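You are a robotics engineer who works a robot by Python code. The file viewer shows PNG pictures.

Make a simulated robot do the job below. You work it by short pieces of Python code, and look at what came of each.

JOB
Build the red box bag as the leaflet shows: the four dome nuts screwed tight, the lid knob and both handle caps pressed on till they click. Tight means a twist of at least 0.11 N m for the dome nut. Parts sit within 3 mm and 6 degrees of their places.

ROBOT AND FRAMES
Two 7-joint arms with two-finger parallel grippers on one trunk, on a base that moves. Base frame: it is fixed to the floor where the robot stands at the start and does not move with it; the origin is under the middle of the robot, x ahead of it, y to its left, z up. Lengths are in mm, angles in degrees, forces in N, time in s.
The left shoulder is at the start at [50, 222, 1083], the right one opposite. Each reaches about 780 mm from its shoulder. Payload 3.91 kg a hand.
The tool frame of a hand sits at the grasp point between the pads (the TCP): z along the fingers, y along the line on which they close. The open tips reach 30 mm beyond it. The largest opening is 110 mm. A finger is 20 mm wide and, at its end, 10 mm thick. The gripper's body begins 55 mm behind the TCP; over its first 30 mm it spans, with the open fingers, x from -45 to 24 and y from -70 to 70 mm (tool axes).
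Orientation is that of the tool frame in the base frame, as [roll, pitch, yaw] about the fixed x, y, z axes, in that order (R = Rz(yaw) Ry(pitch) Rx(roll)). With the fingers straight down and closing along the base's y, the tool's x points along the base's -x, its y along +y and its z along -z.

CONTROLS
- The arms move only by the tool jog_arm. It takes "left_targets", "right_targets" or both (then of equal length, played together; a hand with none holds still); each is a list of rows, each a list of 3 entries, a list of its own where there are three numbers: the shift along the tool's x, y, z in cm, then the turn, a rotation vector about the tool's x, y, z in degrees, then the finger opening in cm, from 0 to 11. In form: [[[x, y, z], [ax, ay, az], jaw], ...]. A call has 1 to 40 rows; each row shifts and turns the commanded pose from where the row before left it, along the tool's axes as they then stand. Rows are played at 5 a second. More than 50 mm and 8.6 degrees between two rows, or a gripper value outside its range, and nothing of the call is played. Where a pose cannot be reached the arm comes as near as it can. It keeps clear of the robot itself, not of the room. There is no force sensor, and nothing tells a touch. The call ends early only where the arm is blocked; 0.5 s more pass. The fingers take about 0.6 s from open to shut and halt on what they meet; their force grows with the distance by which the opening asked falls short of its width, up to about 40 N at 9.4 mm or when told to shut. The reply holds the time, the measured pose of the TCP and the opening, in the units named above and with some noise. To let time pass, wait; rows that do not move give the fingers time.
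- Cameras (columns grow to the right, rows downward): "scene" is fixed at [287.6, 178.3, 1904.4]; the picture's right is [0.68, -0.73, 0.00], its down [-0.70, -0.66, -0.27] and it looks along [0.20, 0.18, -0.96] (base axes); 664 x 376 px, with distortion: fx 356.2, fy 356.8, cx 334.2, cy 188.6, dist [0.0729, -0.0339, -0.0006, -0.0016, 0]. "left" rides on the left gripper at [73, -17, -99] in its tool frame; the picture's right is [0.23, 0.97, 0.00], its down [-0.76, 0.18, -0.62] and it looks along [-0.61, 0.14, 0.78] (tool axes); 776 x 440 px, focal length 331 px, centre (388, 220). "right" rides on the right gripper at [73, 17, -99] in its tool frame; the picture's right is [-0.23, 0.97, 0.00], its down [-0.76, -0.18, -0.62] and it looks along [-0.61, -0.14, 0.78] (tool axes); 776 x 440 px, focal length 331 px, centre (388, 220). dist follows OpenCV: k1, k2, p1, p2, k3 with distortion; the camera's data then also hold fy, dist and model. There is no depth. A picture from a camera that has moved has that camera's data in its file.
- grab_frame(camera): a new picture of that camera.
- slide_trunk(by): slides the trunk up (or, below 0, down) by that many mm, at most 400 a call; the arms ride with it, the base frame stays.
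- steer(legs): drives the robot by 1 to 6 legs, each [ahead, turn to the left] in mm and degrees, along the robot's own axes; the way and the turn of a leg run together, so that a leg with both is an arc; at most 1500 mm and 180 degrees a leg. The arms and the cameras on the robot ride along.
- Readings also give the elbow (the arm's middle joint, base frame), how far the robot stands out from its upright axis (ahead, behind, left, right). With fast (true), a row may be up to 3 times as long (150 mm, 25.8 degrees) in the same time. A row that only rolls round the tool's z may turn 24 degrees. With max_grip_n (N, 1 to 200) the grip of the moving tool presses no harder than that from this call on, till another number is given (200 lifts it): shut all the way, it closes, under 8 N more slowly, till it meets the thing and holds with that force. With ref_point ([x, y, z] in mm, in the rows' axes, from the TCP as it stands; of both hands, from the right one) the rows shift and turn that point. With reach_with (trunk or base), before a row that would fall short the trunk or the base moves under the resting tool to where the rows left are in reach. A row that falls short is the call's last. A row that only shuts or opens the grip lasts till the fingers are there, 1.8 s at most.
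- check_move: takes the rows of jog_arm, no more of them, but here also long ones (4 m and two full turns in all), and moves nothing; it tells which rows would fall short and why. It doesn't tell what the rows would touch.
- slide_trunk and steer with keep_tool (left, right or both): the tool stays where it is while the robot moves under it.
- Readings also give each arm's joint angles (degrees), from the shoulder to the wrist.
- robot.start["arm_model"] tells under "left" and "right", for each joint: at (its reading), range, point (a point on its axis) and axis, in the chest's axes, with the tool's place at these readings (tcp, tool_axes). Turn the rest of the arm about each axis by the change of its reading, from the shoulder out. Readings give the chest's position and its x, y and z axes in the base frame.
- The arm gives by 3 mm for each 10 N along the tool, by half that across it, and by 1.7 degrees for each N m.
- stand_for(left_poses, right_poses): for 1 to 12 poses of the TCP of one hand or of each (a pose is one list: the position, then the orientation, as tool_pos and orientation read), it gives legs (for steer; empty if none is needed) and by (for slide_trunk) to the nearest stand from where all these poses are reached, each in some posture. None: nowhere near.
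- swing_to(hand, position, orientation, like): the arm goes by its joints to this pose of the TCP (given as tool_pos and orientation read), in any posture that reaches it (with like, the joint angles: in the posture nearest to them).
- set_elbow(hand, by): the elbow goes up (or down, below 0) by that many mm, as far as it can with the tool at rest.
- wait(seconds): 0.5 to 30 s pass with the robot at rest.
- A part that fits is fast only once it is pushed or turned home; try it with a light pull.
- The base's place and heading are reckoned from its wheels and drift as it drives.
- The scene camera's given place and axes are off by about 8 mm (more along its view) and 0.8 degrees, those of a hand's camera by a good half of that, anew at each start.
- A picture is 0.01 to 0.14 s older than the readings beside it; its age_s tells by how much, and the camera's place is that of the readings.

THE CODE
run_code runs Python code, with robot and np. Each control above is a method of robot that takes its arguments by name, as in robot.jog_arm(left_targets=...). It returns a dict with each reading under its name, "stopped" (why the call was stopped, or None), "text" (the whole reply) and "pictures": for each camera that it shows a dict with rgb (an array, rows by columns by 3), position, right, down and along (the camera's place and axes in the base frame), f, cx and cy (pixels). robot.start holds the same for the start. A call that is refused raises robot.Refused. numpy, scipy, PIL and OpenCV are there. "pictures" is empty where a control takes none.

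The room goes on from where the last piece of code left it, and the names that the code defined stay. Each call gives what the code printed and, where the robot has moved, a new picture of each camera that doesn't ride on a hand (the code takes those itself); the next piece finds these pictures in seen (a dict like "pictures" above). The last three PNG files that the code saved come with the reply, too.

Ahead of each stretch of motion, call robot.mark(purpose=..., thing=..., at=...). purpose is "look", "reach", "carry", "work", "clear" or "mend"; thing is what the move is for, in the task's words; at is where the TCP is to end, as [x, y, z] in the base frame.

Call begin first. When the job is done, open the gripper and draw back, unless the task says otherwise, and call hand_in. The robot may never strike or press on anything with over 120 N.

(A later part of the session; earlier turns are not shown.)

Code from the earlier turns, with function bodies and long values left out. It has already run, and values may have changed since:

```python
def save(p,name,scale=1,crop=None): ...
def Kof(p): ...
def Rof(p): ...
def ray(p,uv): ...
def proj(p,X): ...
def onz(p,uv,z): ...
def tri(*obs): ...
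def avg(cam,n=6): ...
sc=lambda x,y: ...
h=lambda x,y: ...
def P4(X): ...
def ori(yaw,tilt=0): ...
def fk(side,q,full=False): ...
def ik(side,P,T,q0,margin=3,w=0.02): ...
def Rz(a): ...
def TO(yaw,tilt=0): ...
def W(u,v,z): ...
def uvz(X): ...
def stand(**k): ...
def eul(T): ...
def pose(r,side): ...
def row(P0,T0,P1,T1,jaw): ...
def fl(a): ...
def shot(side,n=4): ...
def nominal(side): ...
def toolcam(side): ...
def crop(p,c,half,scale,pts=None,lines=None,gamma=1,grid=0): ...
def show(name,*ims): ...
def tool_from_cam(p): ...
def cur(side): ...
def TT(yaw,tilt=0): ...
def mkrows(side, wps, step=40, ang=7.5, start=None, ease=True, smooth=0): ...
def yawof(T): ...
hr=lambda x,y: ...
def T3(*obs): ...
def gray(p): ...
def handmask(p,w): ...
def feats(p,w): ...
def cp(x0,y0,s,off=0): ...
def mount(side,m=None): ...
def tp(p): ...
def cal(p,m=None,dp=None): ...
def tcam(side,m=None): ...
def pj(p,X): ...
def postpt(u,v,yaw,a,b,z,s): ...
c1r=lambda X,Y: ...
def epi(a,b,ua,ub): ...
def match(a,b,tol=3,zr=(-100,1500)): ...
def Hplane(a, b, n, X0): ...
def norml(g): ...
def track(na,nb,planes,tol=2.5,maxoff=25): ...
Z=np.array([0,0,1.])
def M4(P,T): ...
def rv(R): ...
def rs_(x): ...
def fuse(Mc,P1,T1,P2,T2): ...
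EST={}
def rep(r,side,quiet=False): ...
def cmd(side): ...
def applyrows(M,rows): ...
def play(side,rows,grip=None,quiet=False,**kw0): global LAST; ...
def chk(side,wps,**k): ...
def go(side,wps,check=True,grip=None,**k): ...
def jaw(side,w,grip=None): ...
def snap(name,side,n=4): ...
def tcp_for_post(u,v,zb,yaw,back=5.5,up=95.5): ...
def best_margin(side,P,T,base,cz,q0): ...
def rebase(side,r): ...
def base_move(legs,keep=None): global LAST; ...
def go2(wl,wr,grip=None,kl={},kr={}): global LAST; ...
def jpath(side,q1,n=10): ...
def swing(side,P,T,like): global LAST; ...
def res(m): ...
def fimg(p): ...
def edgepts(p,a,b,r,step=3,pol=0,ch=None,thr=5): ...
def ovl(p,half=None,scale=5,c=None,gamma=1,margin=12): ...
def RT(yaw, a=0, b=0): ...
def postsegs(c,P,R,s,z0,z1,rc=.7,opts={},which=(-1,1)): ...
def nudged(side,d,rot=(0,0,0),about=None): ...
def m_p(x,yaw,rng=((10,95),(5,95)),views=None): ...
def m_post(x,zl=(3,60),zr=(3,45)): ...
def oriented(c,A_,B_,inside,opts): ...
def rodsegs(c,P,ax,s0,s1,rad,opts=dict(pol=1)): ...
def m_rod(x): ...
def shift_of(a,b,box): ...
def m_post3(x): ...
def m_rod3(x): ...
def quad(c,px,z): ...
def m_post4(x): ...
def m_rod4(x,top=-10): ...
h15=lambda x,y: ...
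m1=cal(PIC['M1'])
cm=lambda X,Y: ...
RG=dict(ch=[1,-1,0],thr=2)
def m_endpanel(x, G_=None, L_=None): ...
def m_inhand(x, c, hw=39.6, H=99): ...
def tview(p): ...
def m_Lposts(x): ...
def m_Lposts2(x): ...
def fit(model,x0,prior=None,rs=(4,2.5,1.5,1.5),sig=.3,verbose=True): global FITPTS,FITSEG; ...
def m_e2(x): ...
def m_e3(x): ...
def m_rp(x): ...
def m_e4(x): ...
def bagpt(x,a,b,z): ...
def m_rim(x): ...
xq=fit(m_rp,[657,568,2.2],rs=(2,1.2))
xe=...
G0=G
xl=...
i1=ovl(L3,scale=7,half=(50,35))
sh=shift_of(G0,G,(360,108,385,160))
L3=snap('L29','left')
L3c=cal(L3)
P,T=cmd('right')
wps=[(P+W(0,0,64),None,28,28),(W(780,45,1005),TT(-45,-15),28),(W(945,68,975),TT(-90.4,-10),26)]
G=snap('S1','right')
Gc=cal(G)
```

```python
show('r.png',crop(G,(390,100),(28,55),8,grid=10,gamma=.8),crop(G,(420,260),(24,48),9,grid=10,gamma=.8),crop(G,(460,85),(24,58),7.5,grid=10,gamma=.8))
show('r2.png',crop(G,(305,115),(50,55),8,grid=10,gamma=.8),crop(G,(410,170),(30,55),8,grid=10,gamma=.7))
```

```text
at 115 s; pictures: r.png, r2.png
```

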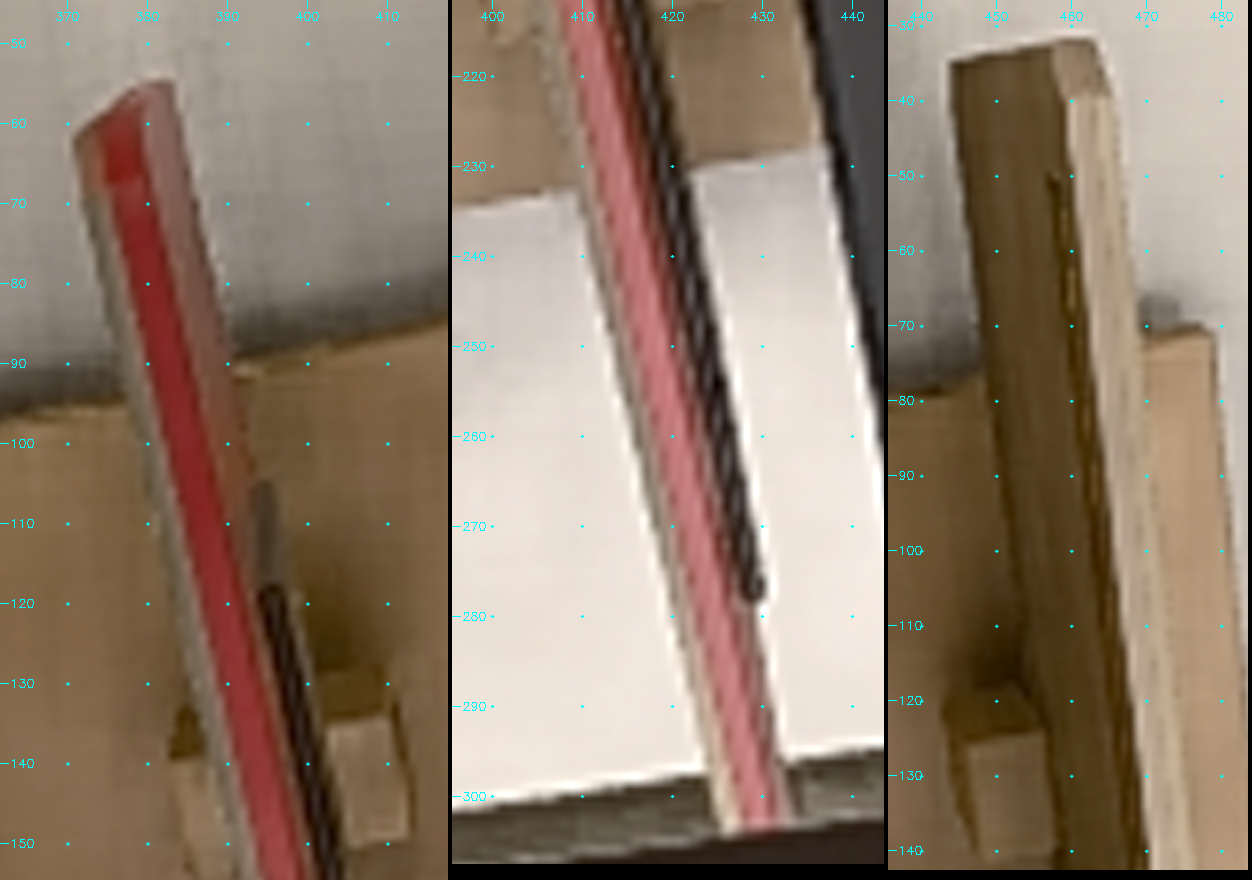

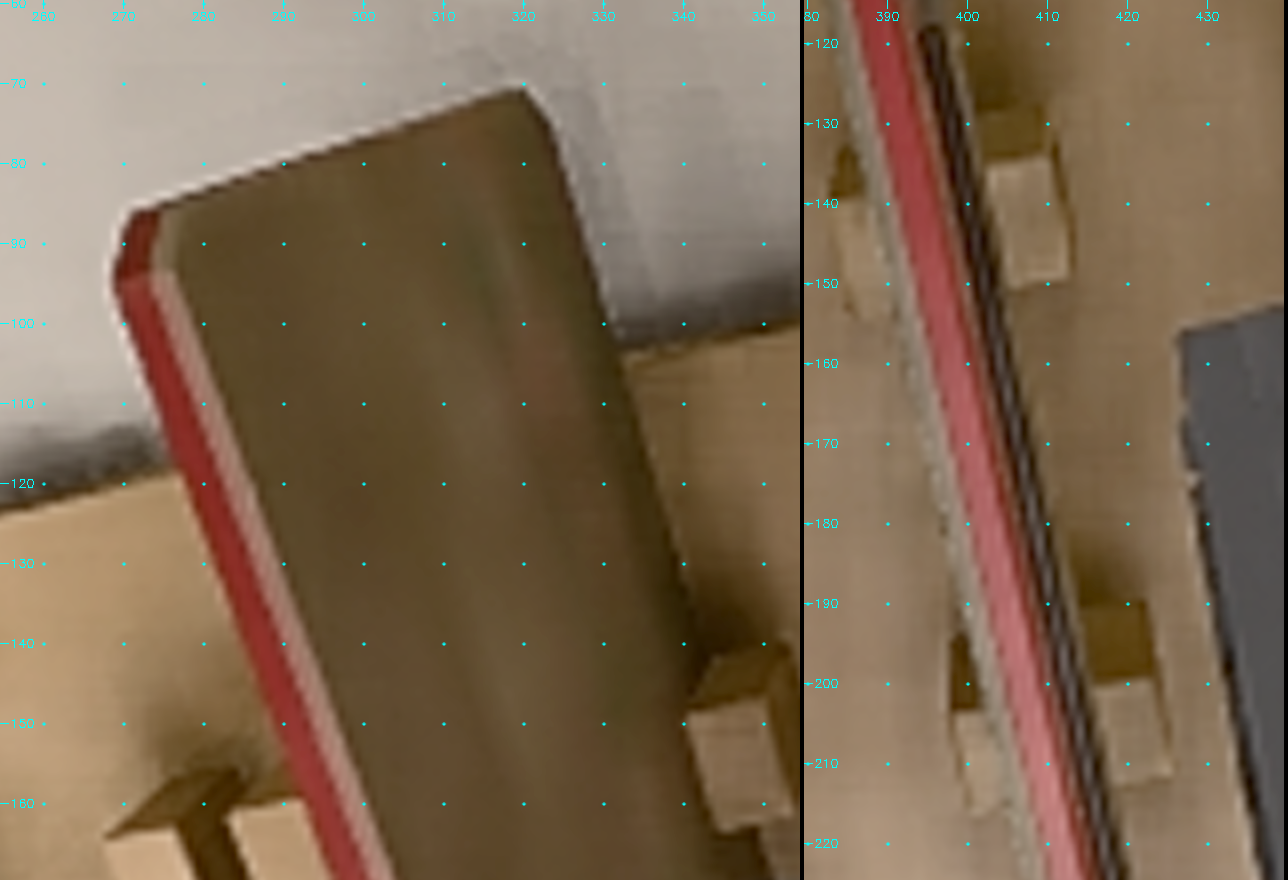

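```python
for z in [895,900,905,910]: print(z,uvz(onz(Gc,[(396,118),(429,278.5)],z)).tolist())
print('back top',uvz(onz(Gc,[(372,68.7),(379.3,67),(425.5,302),(431.6,300)],926)))
print('back bottom',uvz(onz(Gc,[(382.8,54.5),(390,89)],829)))
print('front top',uvz(onz(Gc,[(268.7,95),(276.2,93),(293,160),(300.3,158.5)],926)))
print('front bottom',uvz(onz(Gc,[(319.5,70.3)],830)),uvz(onz(Gc,[(323,75),(341,140)],827)))
print('div top',uvz(onz(Gc,[(458.7,40.2),(465,39),(470.3,140),(476,139)],922)))
print('div bottom',uvz(onz(Gc,[(444,35)],830)),uvz(onz(Gc,[(454.5,112)],827)))
T3((Gc,(458.7,40.2)),(m1,cm(57,87)));T3((Gc,(276.2,93)),(m1,cm(47,404)));T3((Gc,(372,68.7)),(m1,cm(55,194)))
print('pegs',uvz(onz(Gc,[(402.3,135.5),(410.7,134),(412.7,149),(383.2,140),(444,125.5),(456,123.5)],847)))
print('leaflet corner',uvz(onz(Gc,[h(320,68),h(555,2)],821)))
```

```text
895 [[947.0948641370552, 91.25668673284598, 895.0], [945.7945127464607, -22.163116083881317, 895.0]]
900 [[947.4382364042236, 92.19247560998903, 900.0], [946.1724667525131, -18.211024049275192, 900.0]]
905 [[947.7816086713921, 93.12826448713214, 905.0], [946.5504207585653, -14.258932014668964, 905.0]]
910 [[948.1249809385605, 94.0640533642752, 910.0], [946.9283747646176, -10.306839980062795, 910.0]]
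back top [[943.6  119.69 926.  ]
 [946.85 119.63 926.  ]
 [942.89 -15.24 926.  ]
 [946.85 -14.35 926.  ]]
back bottom [[942.96 122.46 829.  ]
 [942.77  99.7  829.  ]]
front top [[894.82 119.78 926.  ]
 [898.54 119.81 926.  ]
 [894.64  88.43 926.  ]
 [898.52  88.37 926.  ]]
front bottom [897.09 122.96 830.  ] [[897.81 119.42 827.  ]
 [896.68  71.6  827.  ]]
div top [[981.91 121.86 922.  ]
 [984.55 121.7  922.  ]
 [981.78  78.28 922.  ]
 [984.5   78.18 922.  ]]
div bottom [985.4  124.48 830.  ] [985.71  73.23 827.  ]
[982.6  121.33 917.59] [1.0, 0.4]
[897.74 119.82 924.02] [0.2, 0.1]
[943.63 119.5  925.96] [0.5, 0.2]
pegs [[945.53  69.44 847.  ]
 [951.57  69.19 847.  ]
 [950.84  58.25 847.  ]
 [931.47  69.26 847.  ]
 [975.37  69.94 847.  ]
 [983.65  69.48 847.  ]]
leaflet corner [[790.7  171.34 821.  ]
 [880.79 169.96 821.  ]]
at 115 s; pictures: none, as the robot has not moved
```

```python
off=uvz(cmd('right')[0]-EST['right'][0]);print(off)
r=go('right',[(W(944+off[0],68,955),None,24,20),(W(942.6+off[0],68,932),None,20,18)])
jaw('right',0)
S2=snap('S2','right')
robot.mark(purpose='carry',thing='back panel into the far posts',at=fl(W(663,148,935)))
P,T=cmd('right')
wps=[(P+W(0,0,30),None,None,18),(W(938,66,1045),None),(W(860,72,1062),None),(W(760,110,1062),TT(-91.5,-10)),(W(664,147.5,1056),TT(-92.3,-10))]
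r=go('right',wps,smooth=1)
G=snap('S3','right');L3=snap('L30','left');Gc=cal(G);L3c=cal(L3)
save(G,'r2.png',2)
show('r.png',crop(S2,(380,100),(30,65),6,grid=10,gamma=.8),crop(G,(380,100),(30,65),6,grid=10,gamma=.8),crop(L3,pj(L3c,W(662,120,965)),(45,55),7,grid=10))
```

```text
[-0.54 -0.23 -0.28]
right cmd [942.1, 68.0, 932.0] yaw -90.4 | cam-cmd [1.3, 0.5, -0.6] rd-cmd [-0.6, 1.1, -0.5] rot [0.11, 0.14, -0.1] w 20.5 q [94, 63, -105, 62, -74, 76, -62] elb [686.0, -85.0, 1163.0] cz 1160.6 t 116.1 
right cmd [942.1, 68.0, 932.0] yaw -90.4 | cam-cmd [1.4, 0.7, -0.5] rd-cmd [-0.2, 1.2, -0.5] rot [0.22, -0.02, 0.01] w 4.5 q [94, 63, -105, 62, -74, 76, -63] elb [686.0, -85.0, 1163.0] cz 1160.6 t 116.6 
right cmd [664.0, 147.5, 1056.0] yaw -92.3 | cam-cmd [-2.0, 1.0, 1.1] rd-cmd [-2.8, 0.1, 0.1] rot [0.04, 0.04, 0.03] w 4.5 q [115, 82, -95, 136, -73, 91, -2] elb [618.0, -164.0, 1184.0] cz 1160.7 t 119.6
at 120 s; pictures: scene, r2.png, r.png
```

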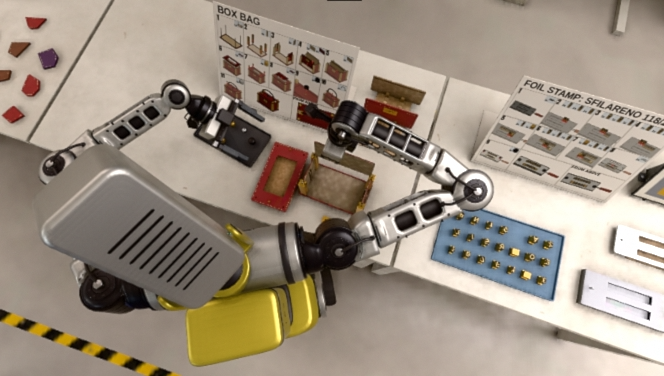

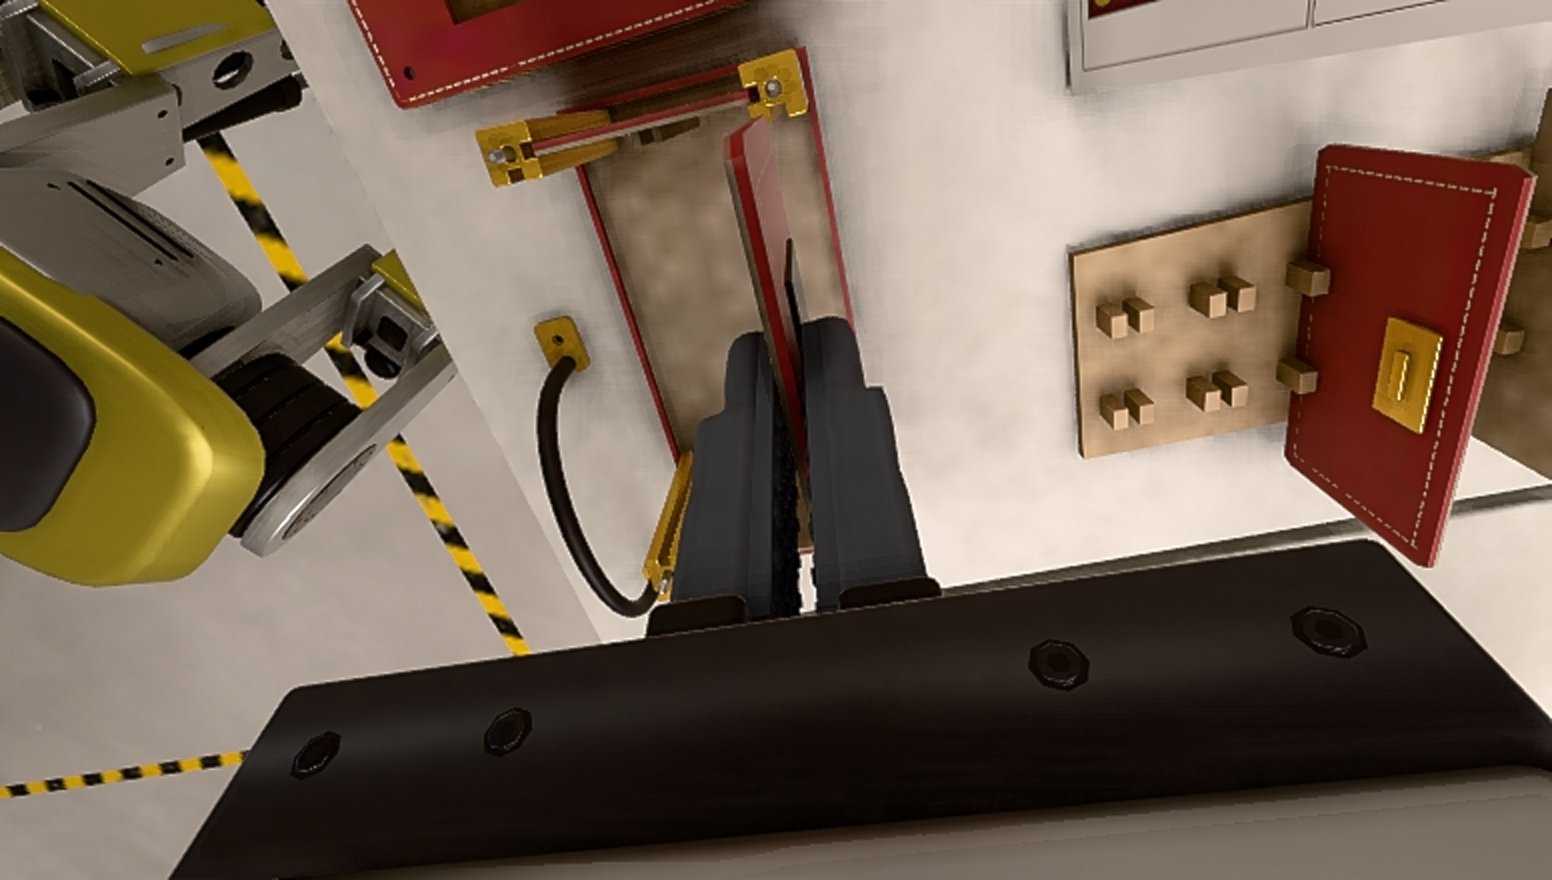

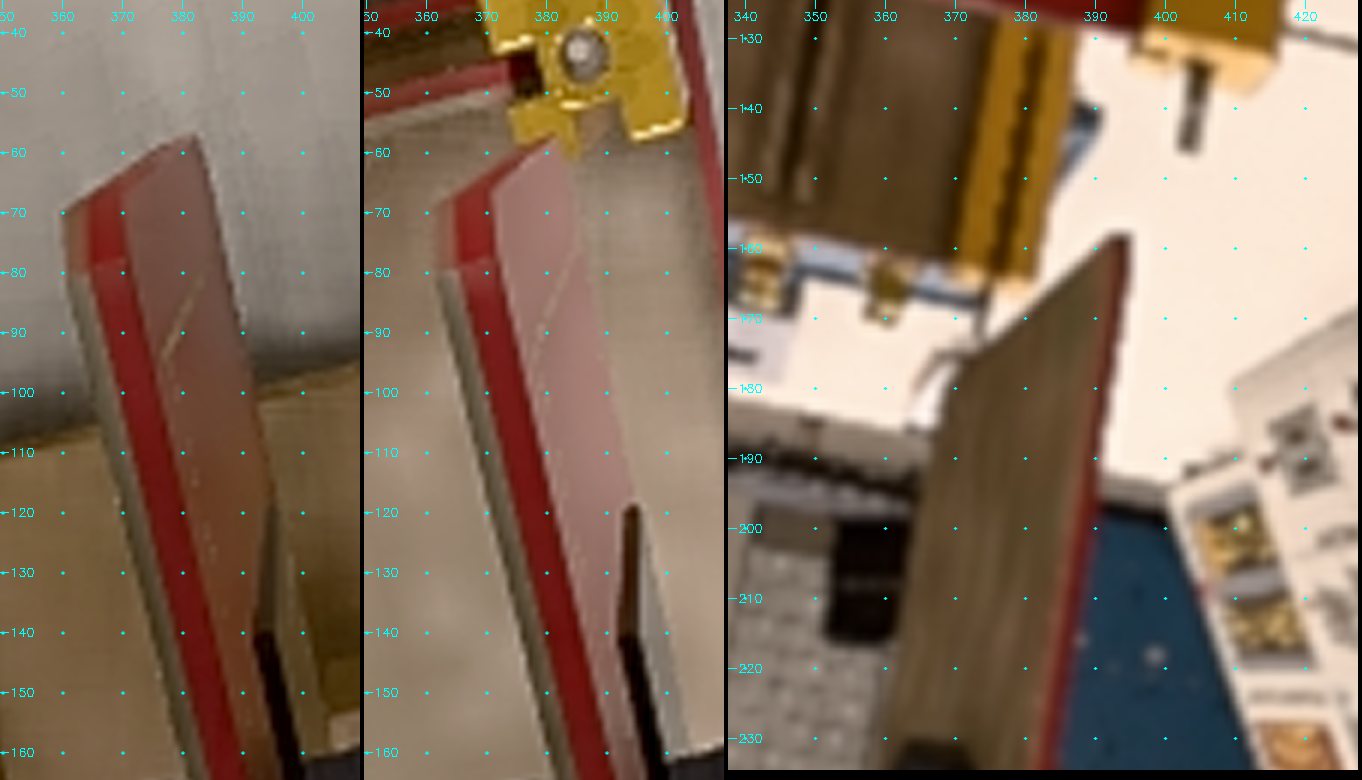

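```python
def m_back(x):
    P=W(*x[:3]);R=RT(x[3],x[4],x[5]);hl=x[6];Q=lambda *a:P+R@np.array(a,float);t=1.9
    return [(Gc,Q(t,hl-6,0),Q(t,52,0),RG),(Gc,Q(t,hl,8),Q(t,hl,92),{'step':2}),(Gc,Q(-t,hl-6,99),Q(-t,55,99),{}),(Gc,Q(-.4,hl-6,99),Q(-.4,35,99),RG),(Gc,Q(t,hl-6,99),Q(t,50,99),{}),
      (Gc,Q(t,hl-3,99),Q(-t,hl-3,99),{'step':2}),
      (L3c,Q(t,hl,5),Q(t,hl,30),dict(ch=[0,.5,.5])),(L3c,Q(t,hl,35),Q(t,hl,70),dict(ch=[1,0,-1])),(L3c,Q(-t,-hl,6),Q(-t,-hl,70),dict(ch=[.3,.7,-1],thr=2)),(L3c,Q(-t,-hl+8,0),Q(-t,hl-8,0),{})]
print(uvz(onz(Gc,[(383,60),(394.5,118)],951.5)),uvz(onz(Gc,[(361.8,80.5),(371.5,78),(381,160)],1050.5)))
xe=fit(m_back,[657.5,119,951.5,-2.3,0,2,84.5],lambda x:[x[4]/.2,(x[6]-84.4)/.2,(x[2]-951.5)/1],rs=(4,2,1.5));print(xe)
i1=ovl(G,scale=7);i2=ovl(L3,scale=9)
xq=fit(m_rp,[657,568,2.2],rs=(2,1.2));print(xq)
print(fit(m_Lposts2,[664,574,17],lambda x:[x[1]-574],rs=(2,1.2)))
show('r.png',i1,i2,crop(G,(386,45),(22,24),16,grid=5))
```

```text
[[664.36 199.73 951.5 ]
 [662.61 166.34 951.5 ]] [[ 662.98  198.53 1050.5 ]
 [ 666.18  198.44 1050.5 ]
 [ 661.86  171.74 1050.5 ]]
15:-0.00/0.11 6:-0.00/0.21 23:-0.32/0.10 41:-0.05/0.12 28:0.39/0.10 0 0 0 6:1.37/0.51 9:0.09/0.09
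[658.6  118.05 952.55  -2.72  -0.18   1.32  84.43]
6:-0.04/0.21 6:-0.03/0.09 6:0.00/0.06 6:0.03/0.12
[657.67 568.02   2.16]
12:0.02/0.11 12:-0.01/0.04 0
[664.92 574.    15.61]
at 120 s; pictures: r.png
```

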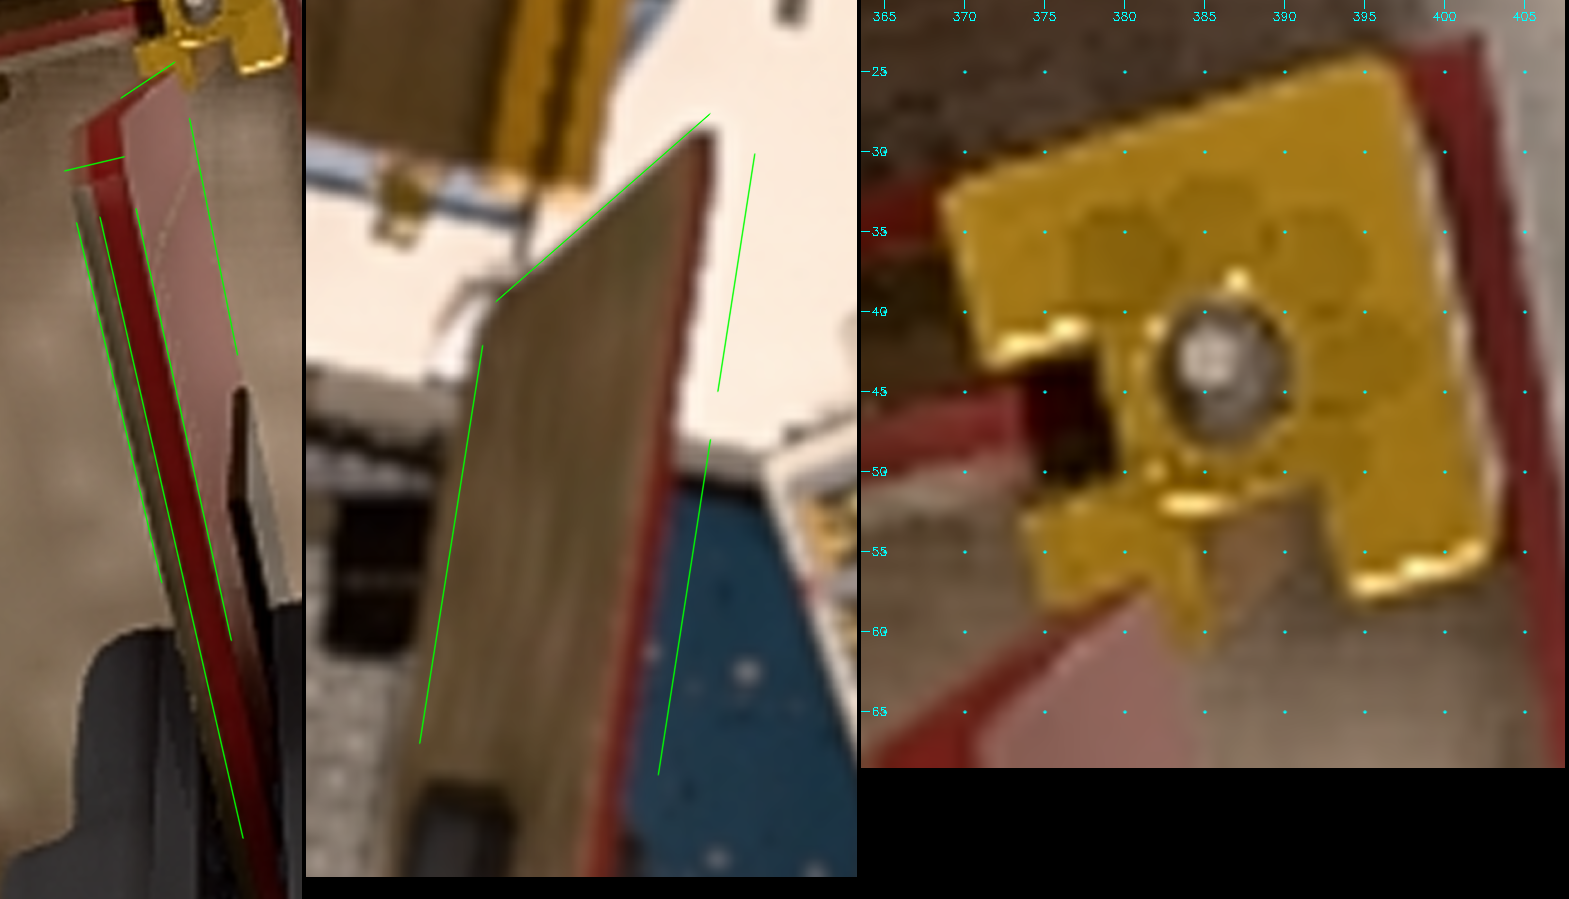

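```python
xr_=fit(lambda x:m_back(x)[:5],xe,lambda x:[x[4]/.1,(x[6]-84.4)/.1,(x[2]-951.5)/.3],rs=(2,1.5));print('R',xr_)
xl_=fit(lambda x:m_back(x)[6:],[655,118,952.5,-2.6,0,1.3,84.4],lambda x:[x[4]/.1,(x[6]-84.4)/.1,(x[1]-118)/.1],rs=(3,2,1.5));print('L',xl_);i2=ovl(L3,scale=9)
print('FL groove',uvz(onz(Gc,[(383.2,53),(391.7,51),(393.7,58.2),(386.5,43.5)],931)),'NL',uvz(onz(Gc,[h(500,156)],943)),uvz(onz(Gc,[(385.7,43.3)],943)))
def m_rim(x):
    Q=lambda a,b:bagpt(x,a,b,x[4]);hw=x[3]
    return [(Gc,Q(-hw,-60),Q(-hw,70),RG),(Gc,Q(hw,0),Q(hw,80),RG)]
print(fit(m_rim,[619,120,-2.3,57.4,836],lambda x:[(x[1]-120)/.01,(x[4]-836)/.01],rs=(4,2,1.2)))
print(fit(lambda x:rodsegs(L3c,W(x[0],208,943.5),Z,-9,-2,x[1],dict(pol=1,step=1.5)),[664.5,1.6],rs=(2,1.2)))
show('r.png',i2)
```

```text
15:-0.02/0.09 6:0.01/0.29 23:-0.31/0.09 40:-0.01/0.06 28:0.31/0.07
R [658.64 118.2  951.31  -2.62  -0.06   1.28  84.4 ]
8:0.05/0.14 12:-0.13/0.24 14:-0.07/0.45 9:0.02/0.09
L [655.14 118.   957.14  -2.56  -0.     1.98  84.4 ]
FL groove [[664.15 202.96 931.  ]
 [669.61 202.66 931.  ]
 [669.8  198.41 931.  ]
 [667.54 207.52 931.  ]] NL [580.16 211.4  943.  ] [667.69 207.64 943.  ]
42:0.01/0.06 29:0.00/0.05
[618.41 120.    -2.48  57.33 836.  ]
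5:0.04/0.06 5:-0.00/0.06
[664.73   1.48]
at 120 s; pictures: r.png
```

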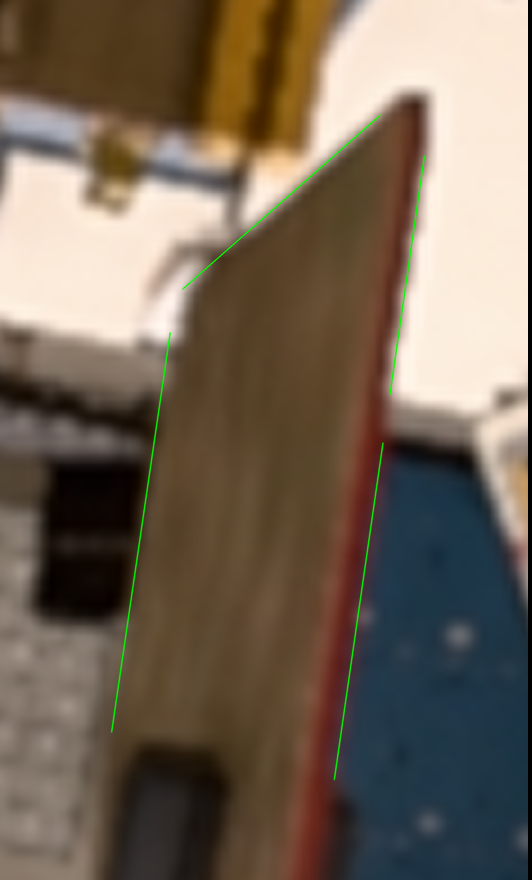

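```python
r=go('right',[nudged('right',(5.1,-.5,-3),(0,-1.6,.15),W(658.6,118,951.3))+(None,8),nudged('right',(5.1,-.5,-17),(0,-1.6,.15),W(658.6,118,951.3))+(None,12)])
G=snap('S4','right');L3=snap('L31','left');Gc=cal(G);L3c=cal(L3)
xr_=fit(lambda x:m_back(x)[:5],[663.7,117.7,934.3,-2.47,0,-.3,84.4],lambda x:[x[4]/.1,(x[6]-84.4)/.1,(x[2]-934.3)/.3],rs=(2.5,1.5));print('R',xr_);i1=ovl(G,scale=6)
print(fit(m_rim,[619,120,-2.3,57.4,836],lambda x:[(x[1]-120)/.01,(x[4]-836)/.01],rs=(4,2,1.2)))
show('r.png',i1,crop(G,(383,52),(20,24),16,grid=5),crop(L3,pj(L3c,W(662,120,945)),(28,34),12,grid=5))
```

```text
right cmd [666.1, 147.0, 1039.1] yaw -92.2 | cam-cmd [-0.3, -0.2, -0.3] rd-cmd [-0.5, 0.7, -0.6] rot [0.08, 0.12, -0.03] w 4.5 q [112, 83, -96, 137, -78, 88, -3] elb [618.0, -168.0, 1174.0] cz 1160.7 t 120.5 
15:0.04/0.10 8:-0.01/0.12 0 29:-0.02/0.11 0
R [664.39 117.46 934.3   -2.61   0.02  -0.96  84.4 ]
44:-0.01/0.05 31:0.01/0.06
[618.23 120.    -2.43  57.35 836.  ]
at 120 s; pictures: scene, r.png
```

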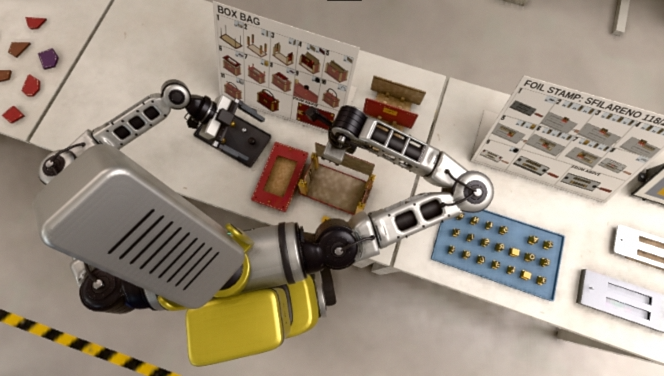

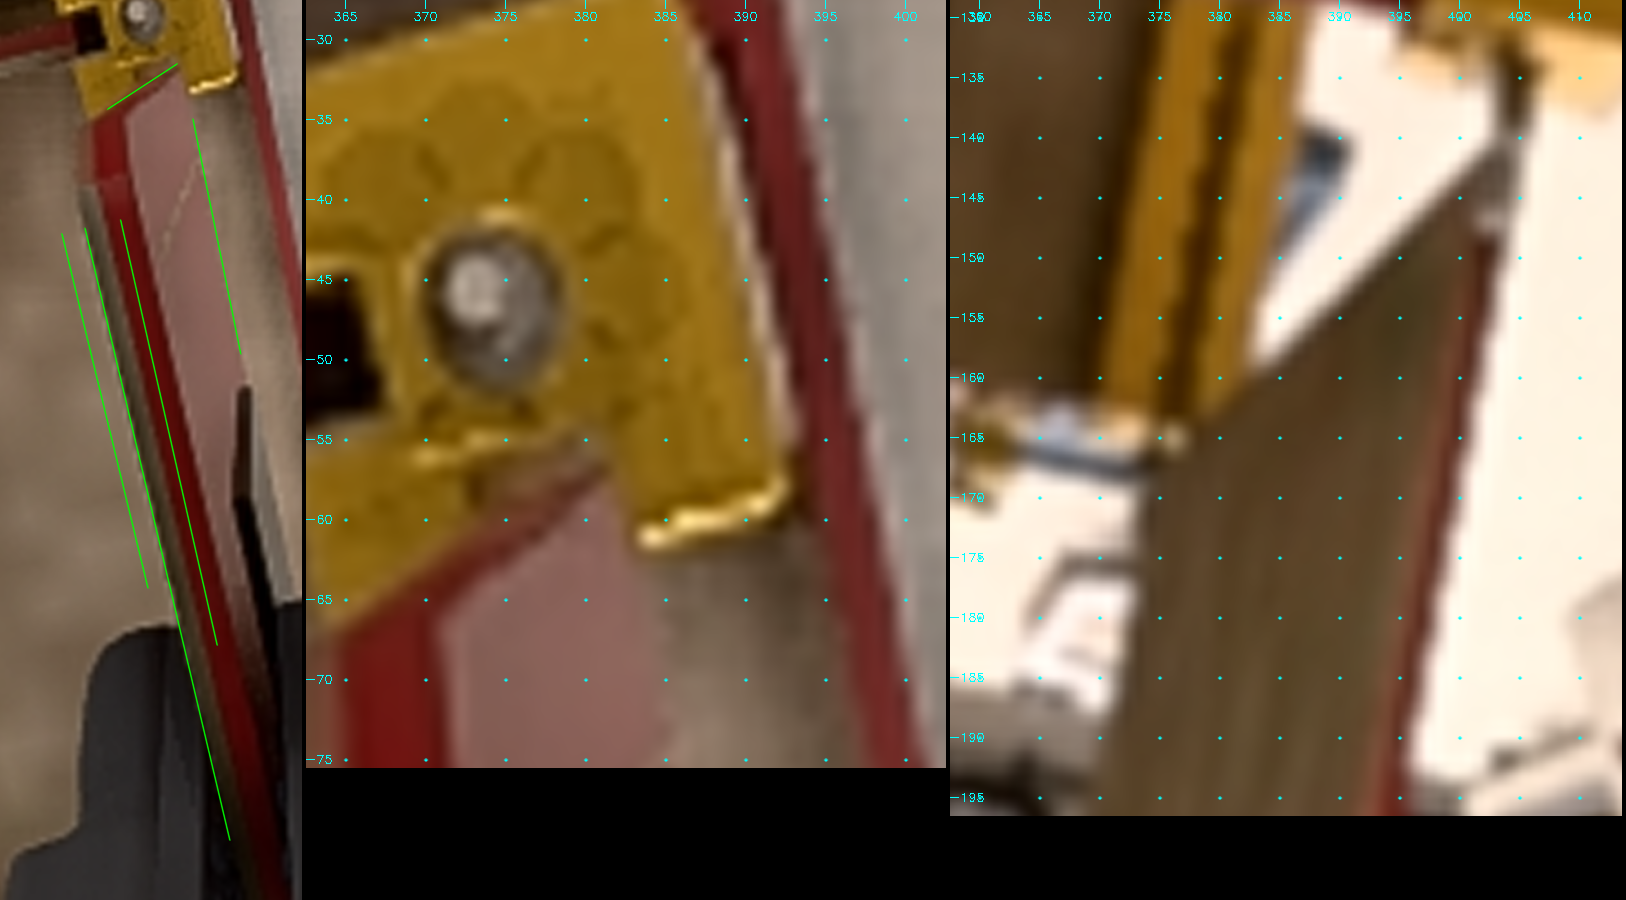

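```python
r=go('right',[nudged('right',(-.87,0,-3.5),(0,0,.25),W(664,117.5,934))],step=6)
G=snap('S5','right');L3=snap('L32','left');Gc=cal(G);L3c=cal(L3)
show('r.png',crop(G,(383,52),(20,24),16,grid=5),crop(L3,pj(L3c,W(662,120,940)),(28,34),12,grid=5))
```

```text
right cmd [665.1, 147.0, 1035.6] yaw -91.9 | cam-cmd [0.7, -0.1, -1.2] rd-cmd [-1.7, 0.2, -1.6] rot [0.18, 0.08, 0.28] w 4.5 q [112, 84, -97, 138, -78, 88, -3] elb [615.0, -171.0, 1177.0] cz 1160.7 t 121.0
at 121 s; pictures: scene, r.png
```

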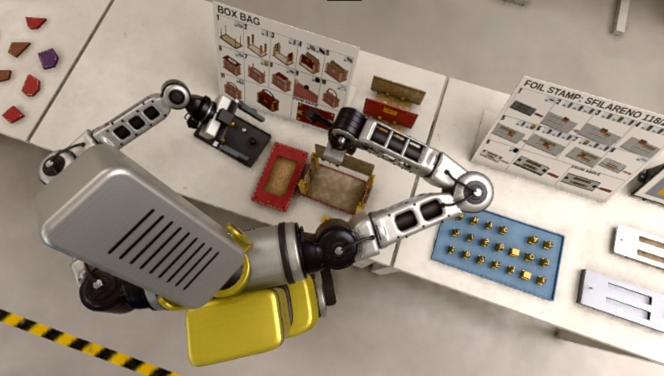

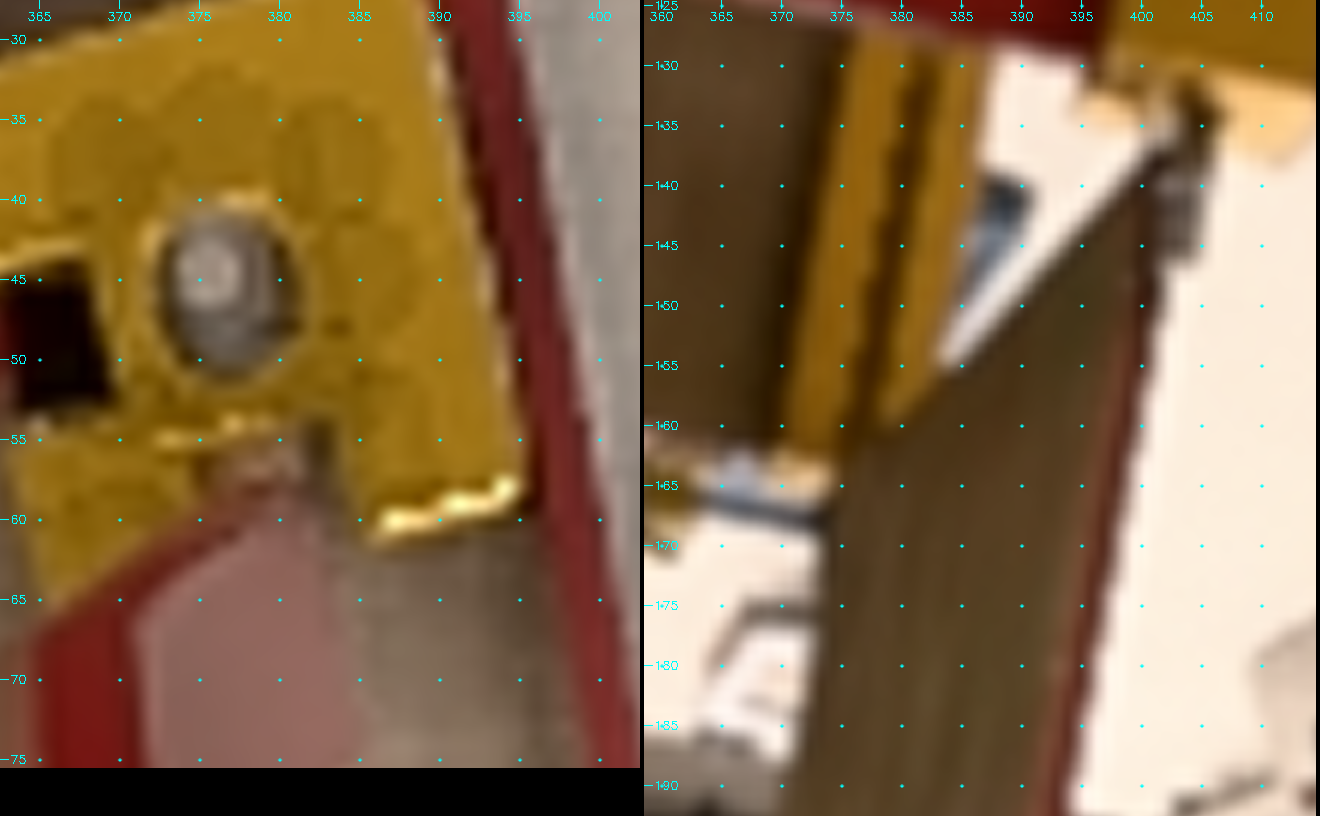

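```python
G0=G
r=go('right',[nudged('right',(.3,.1,-11))],step=5)
G=snap('S6','right');L3=snap('L33','left');Gc=cal(G);L3c=cal(L3)
print(shift_of(G0,G,(358,72,385,120)))
show('r.png',crop(G,(383,55),(20,24),16,grid=5),crop(L3,pj(L3c,W(662,120,935)),(28,34),12,grid=5))
```

```text
right cmd [665.4, 147.1, 1024.6] yaw -91.9 | cam-cmd [1.1, -0.4, -0.1] rd-cmd [-3.4, 1.3, -0.6] rot [0.19, 0.13, 0.2] w 4.5 q [110, 84, -98, 138, -80, 86, -4] elb [612.0, -170.0, 1177.0] cz 1160.6 t 122.1 
(np.float64(-0.03), np.float64(-0.67), 0.99)
at 122 s; pictures: scene, r.png
```

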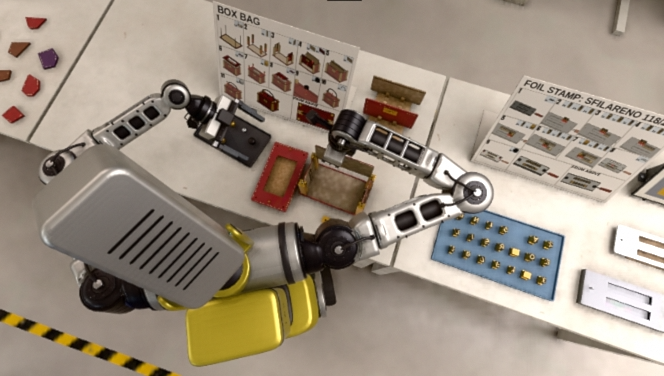

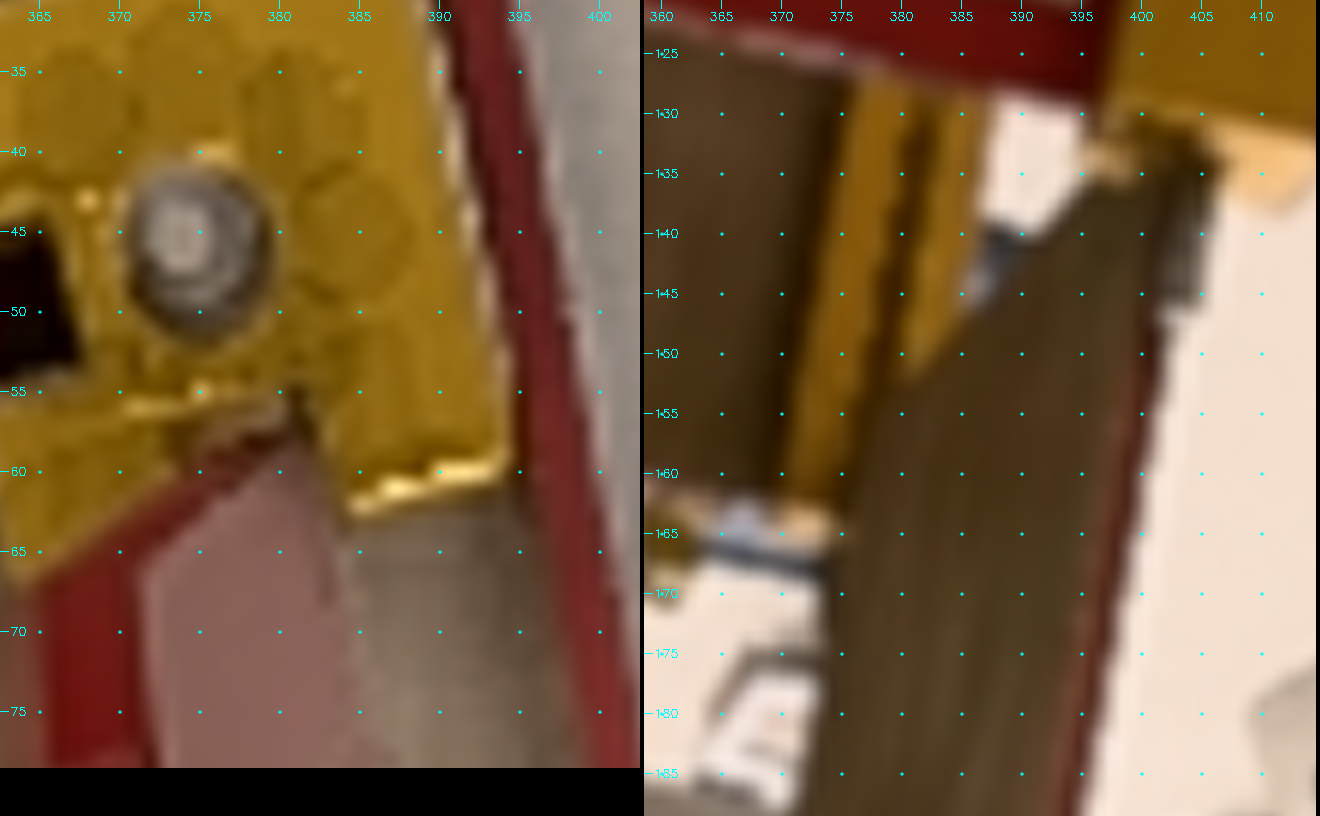

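```python
c=uvz(cmd('right')[0])
r=go('right',[(W(c[0],c[1],947),None,None,18),(W(c[0],c[1],934.5),None,None,8)])
G=snap('S7','right');L3=snap('L34','left');Gc=cal(G);L3c=cal(L3)
print(shift_of(G0,G,(358,72,385,120)))
show('r.png',crop(G,(370,80),(40,50),7,grid=10),crop(L3,pj(L3c,W(662,120,925)),(40,34),9,grid=10))
```

```text
right cmd [665.4, 147.1, 934.5] yaw -91.9 | cam-cmd [-0.9, -0.1, 1.2] rd-cmd [-1.0, -0.3, 1.3] rot [0.12, 0.08, 0.14] w 4.5 q [96, 84, -107, 138, -99, 72, -3] elb [615.0, -170.0, 1162.0] cz 1163.6 t 123.9 
(np.float64(2.89), np.float64(11.1), 0.6)
at 124 s; pictures: scene, r.png
```

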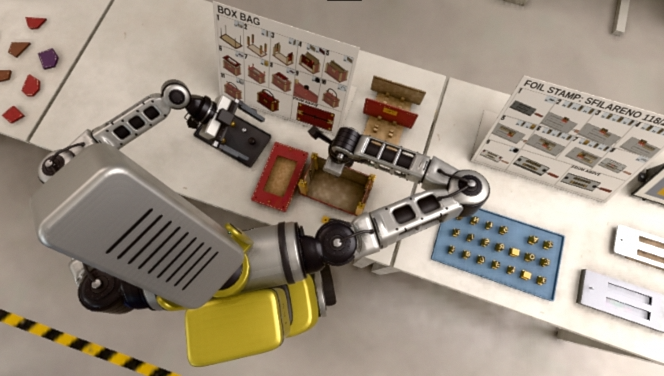

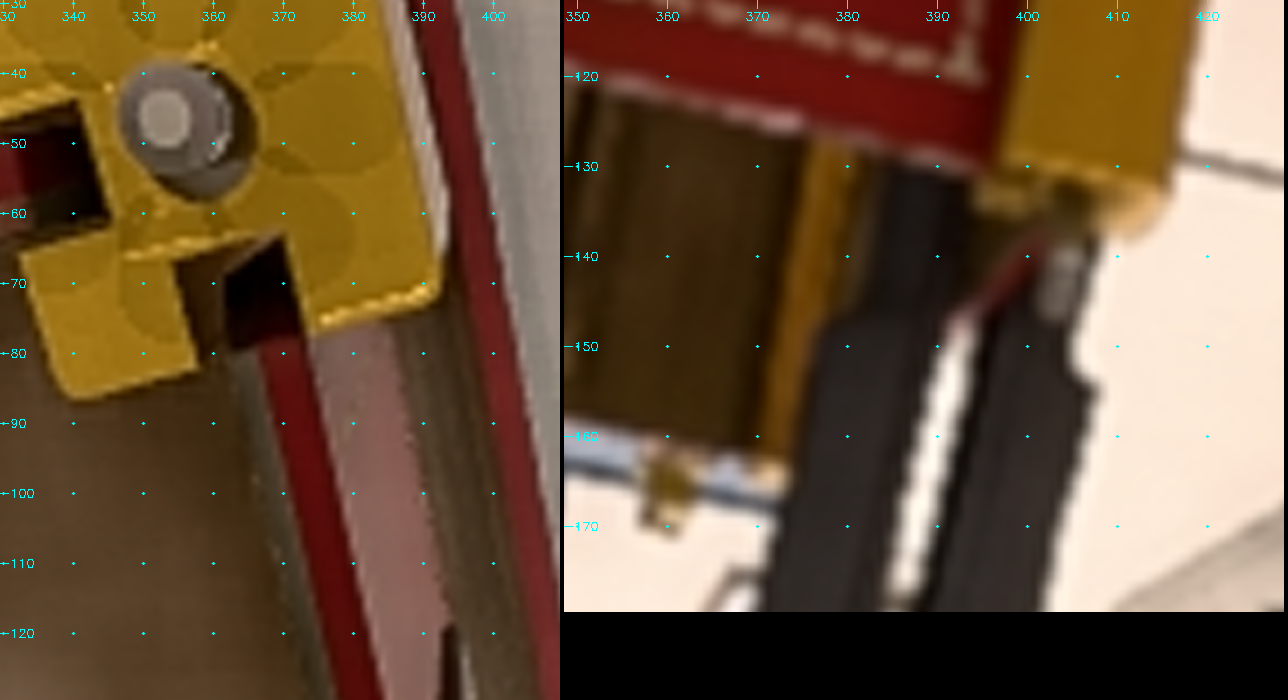

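```python
robot.mark(purpose='clear',thing='back panel',at=fl(W(665,147,990)))
play('right',[[[0,0,-.1],[0,0,0],2.4]],quiet=True)
robot.mark(purpose='reach',thing='front panel',at=fl(W(896,71,926)))
P,T=cmd('right')
wps=[(P+W(0,0,52),None,24,28),(W(790,100,992),TT(-91,-10),24),(W(896.5,71,972),TT(-90.4,-10),24),(W(896.2,71,926),None,22,18)]
r=go('right',wps)
G=snap('T1','right');Gc=cal(G)
show('r.png',crop(G,(400,170),(80,135),3.3,grid=20,gamma=.8))
```

```text
right cmd [896.2, 71.0, 926.0] yaw -90.4 | cam-cmd [1.1, -0.8, -1.1] rd-cmd [0.3, 0.1, 0.5] rot [0.39, -0.12, 0.21] w 22.6 q [94, 72, -104, 80, -78, 73, -54] elb [661.0, -123.0, 1165.0] cz 1162.2 t 127.3
at 127 s; pictures: scene, r.png
```

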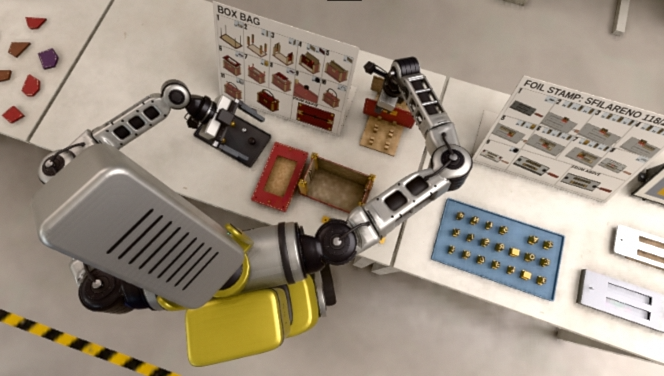

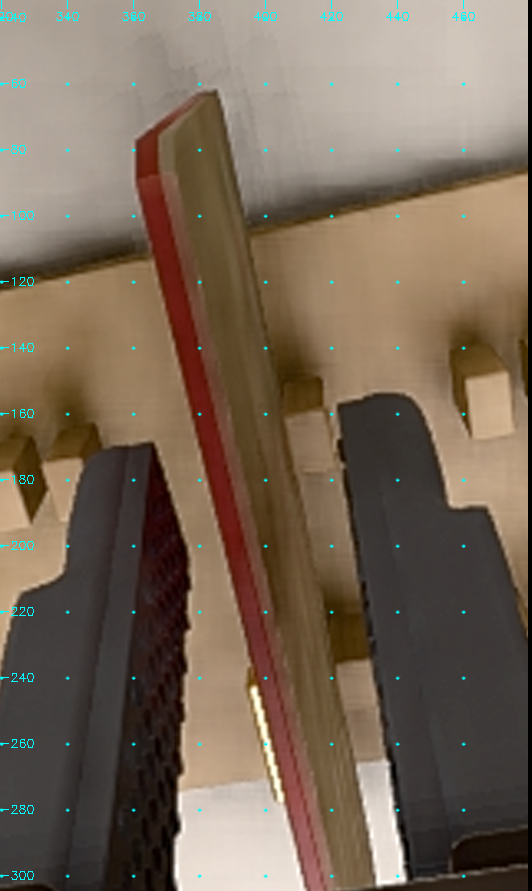

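```python
jaw('right',0)
T2=snap('T2','right')
robot.mark(purpose='carry',thing='front panel into the near posts',at=fl(W(574,154,929)))
P,T=cmd('right')
r=go('right',[(P+W(0,0,30),None,None,18),(W(880,72,1010),None),(W(800,95,1055),None),(W(720,120,1056),TT(-92.3,-10))],smooth=1)
r=base_move([[0,-25]],'both')
L3=snap('L35','left');L3c=cal(L3)
xq=fit(m_rp,[657,568,2.2],rs=(4,2,1.2));print(xq)
print(chk('right',[(W(574,154.5,1050),TT(-92.3,-10)),(W(574,154.5,929),None)])[1])
G=snap('T3','right');Gc=cal(G)
show('r.png',G['rgb'],L3['rgb'])
```

```text
right cmd [896.2, 71.0, 926.0] yaw -90.4 | cam-cmd [0.5, -0.8, 0.9] rd-cmd [0.2, 1.0, -0.9] rot [0.38, -0.2, 0.16] w 2.8 q [94, 72, -104, 80, -78, 73, -54] elb [661.0, -123.0, 1165.0] cz 1162.2 t 127.9 
right cmd [720.0, 120.0, 1056.0] yaw -92.3 | cam-cmd [0.1, -1.1, -0.7] rd-cmd [-1.4, -1.6, -0.2] rot [0.33, 0.07, -0.09] w 2.8 q [108, 85, -91, 125, -76, 93, -16] elb [606.0, -171.0, 1176.0] cz 1162.2 t 130.1 
robot [266.73 222.95] 5.199999999999999 None
left cmd [634.7, 385.9, 1014.5] yaw -89.9 | cam-cmd [-0.9, 0.3, -0.0] rd-cmd [0.9, -0.3, 0.0] rot [0.0, 0.0, 0.0] w 110.1 q [77, 64, -80, 115, 124, -58, -56] elb [415.0, 724.0, 1134.0] cz 1164.5 t 134.9 
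right cmd [720.6, 118.3, 1056.0] yaw -92.5 | cam-cmd [-0.1, 0.5, 0.2] rd-cmd [0.1, -0.5, -0.2] rot [-0.0, 0.0, -0.0] w 2.9 q [105, 44, -94, 103, -74, 84, -24] elb [573.0, -164.0, 1218.0] cz 1164.5 t 134.9 
6:0.00/0.34 4:-0.02/0.42 6:0.01/0.06 6:-0.01/0.15
[657.8  568.69   2.21]
every row is in reach
at 135 s; pictures: scene, r.png
```

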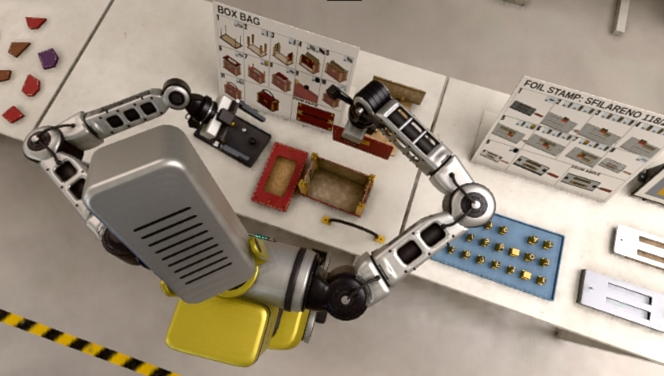

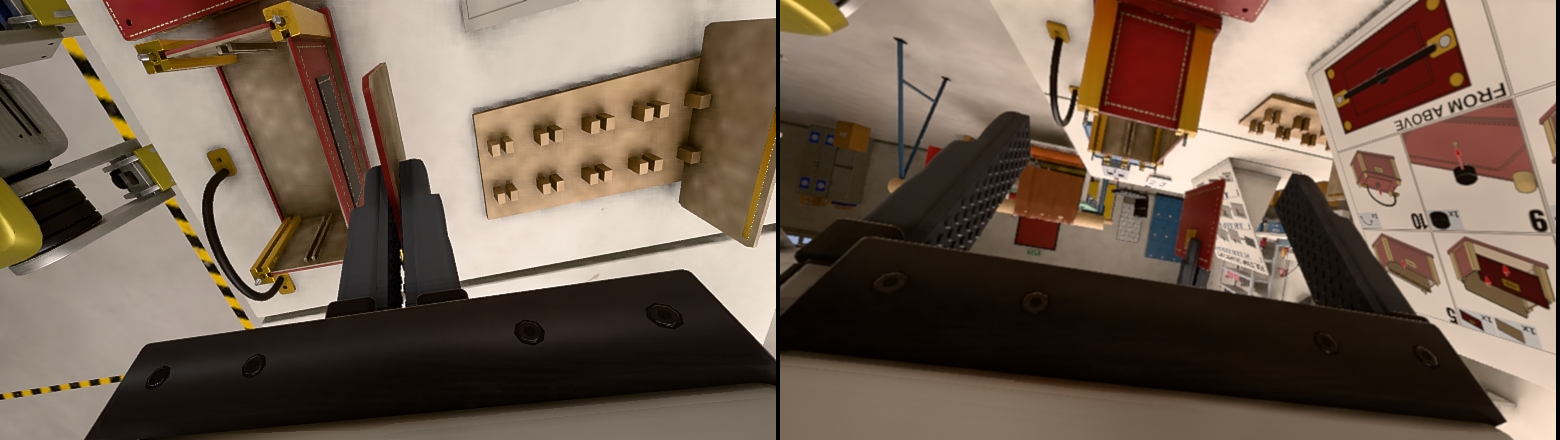

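```python
r=go('right',[(W(590,152,1056),TT(-92.4,-10)),(W(573,154,1046),TT(-92.4,-10))])
G=snap('T4','right');L3=snap('L36','left');Gc=cal(G);L3c=cal(L3)
save(G,'r2.png',1.5)
show('r.png',crop(G,(385,90),(30,65),6,grid=10,gamma=.8),crop(G,(387,50),(20,24),16,grid=5),crop(L3,pj(L3c,W(571,120,960)),(28,42),10,grid=5))
```

```text
right cmd [573.0, 154.0, 1046.0] yaw -92.4 | cam-cmd [1.8, -0.3, -0.2] rd-cmd [-1.6, -0.4, -0.3] rot [0.17, 0.16, -0.24] w 2.9 q [108, 45, -92, 134, -74, 79, 6] elb [566.0, -167.0, 1230.0] cz 1164.6 t 136.5
at 137 s; pictures: scene, r2.png, r.png
```

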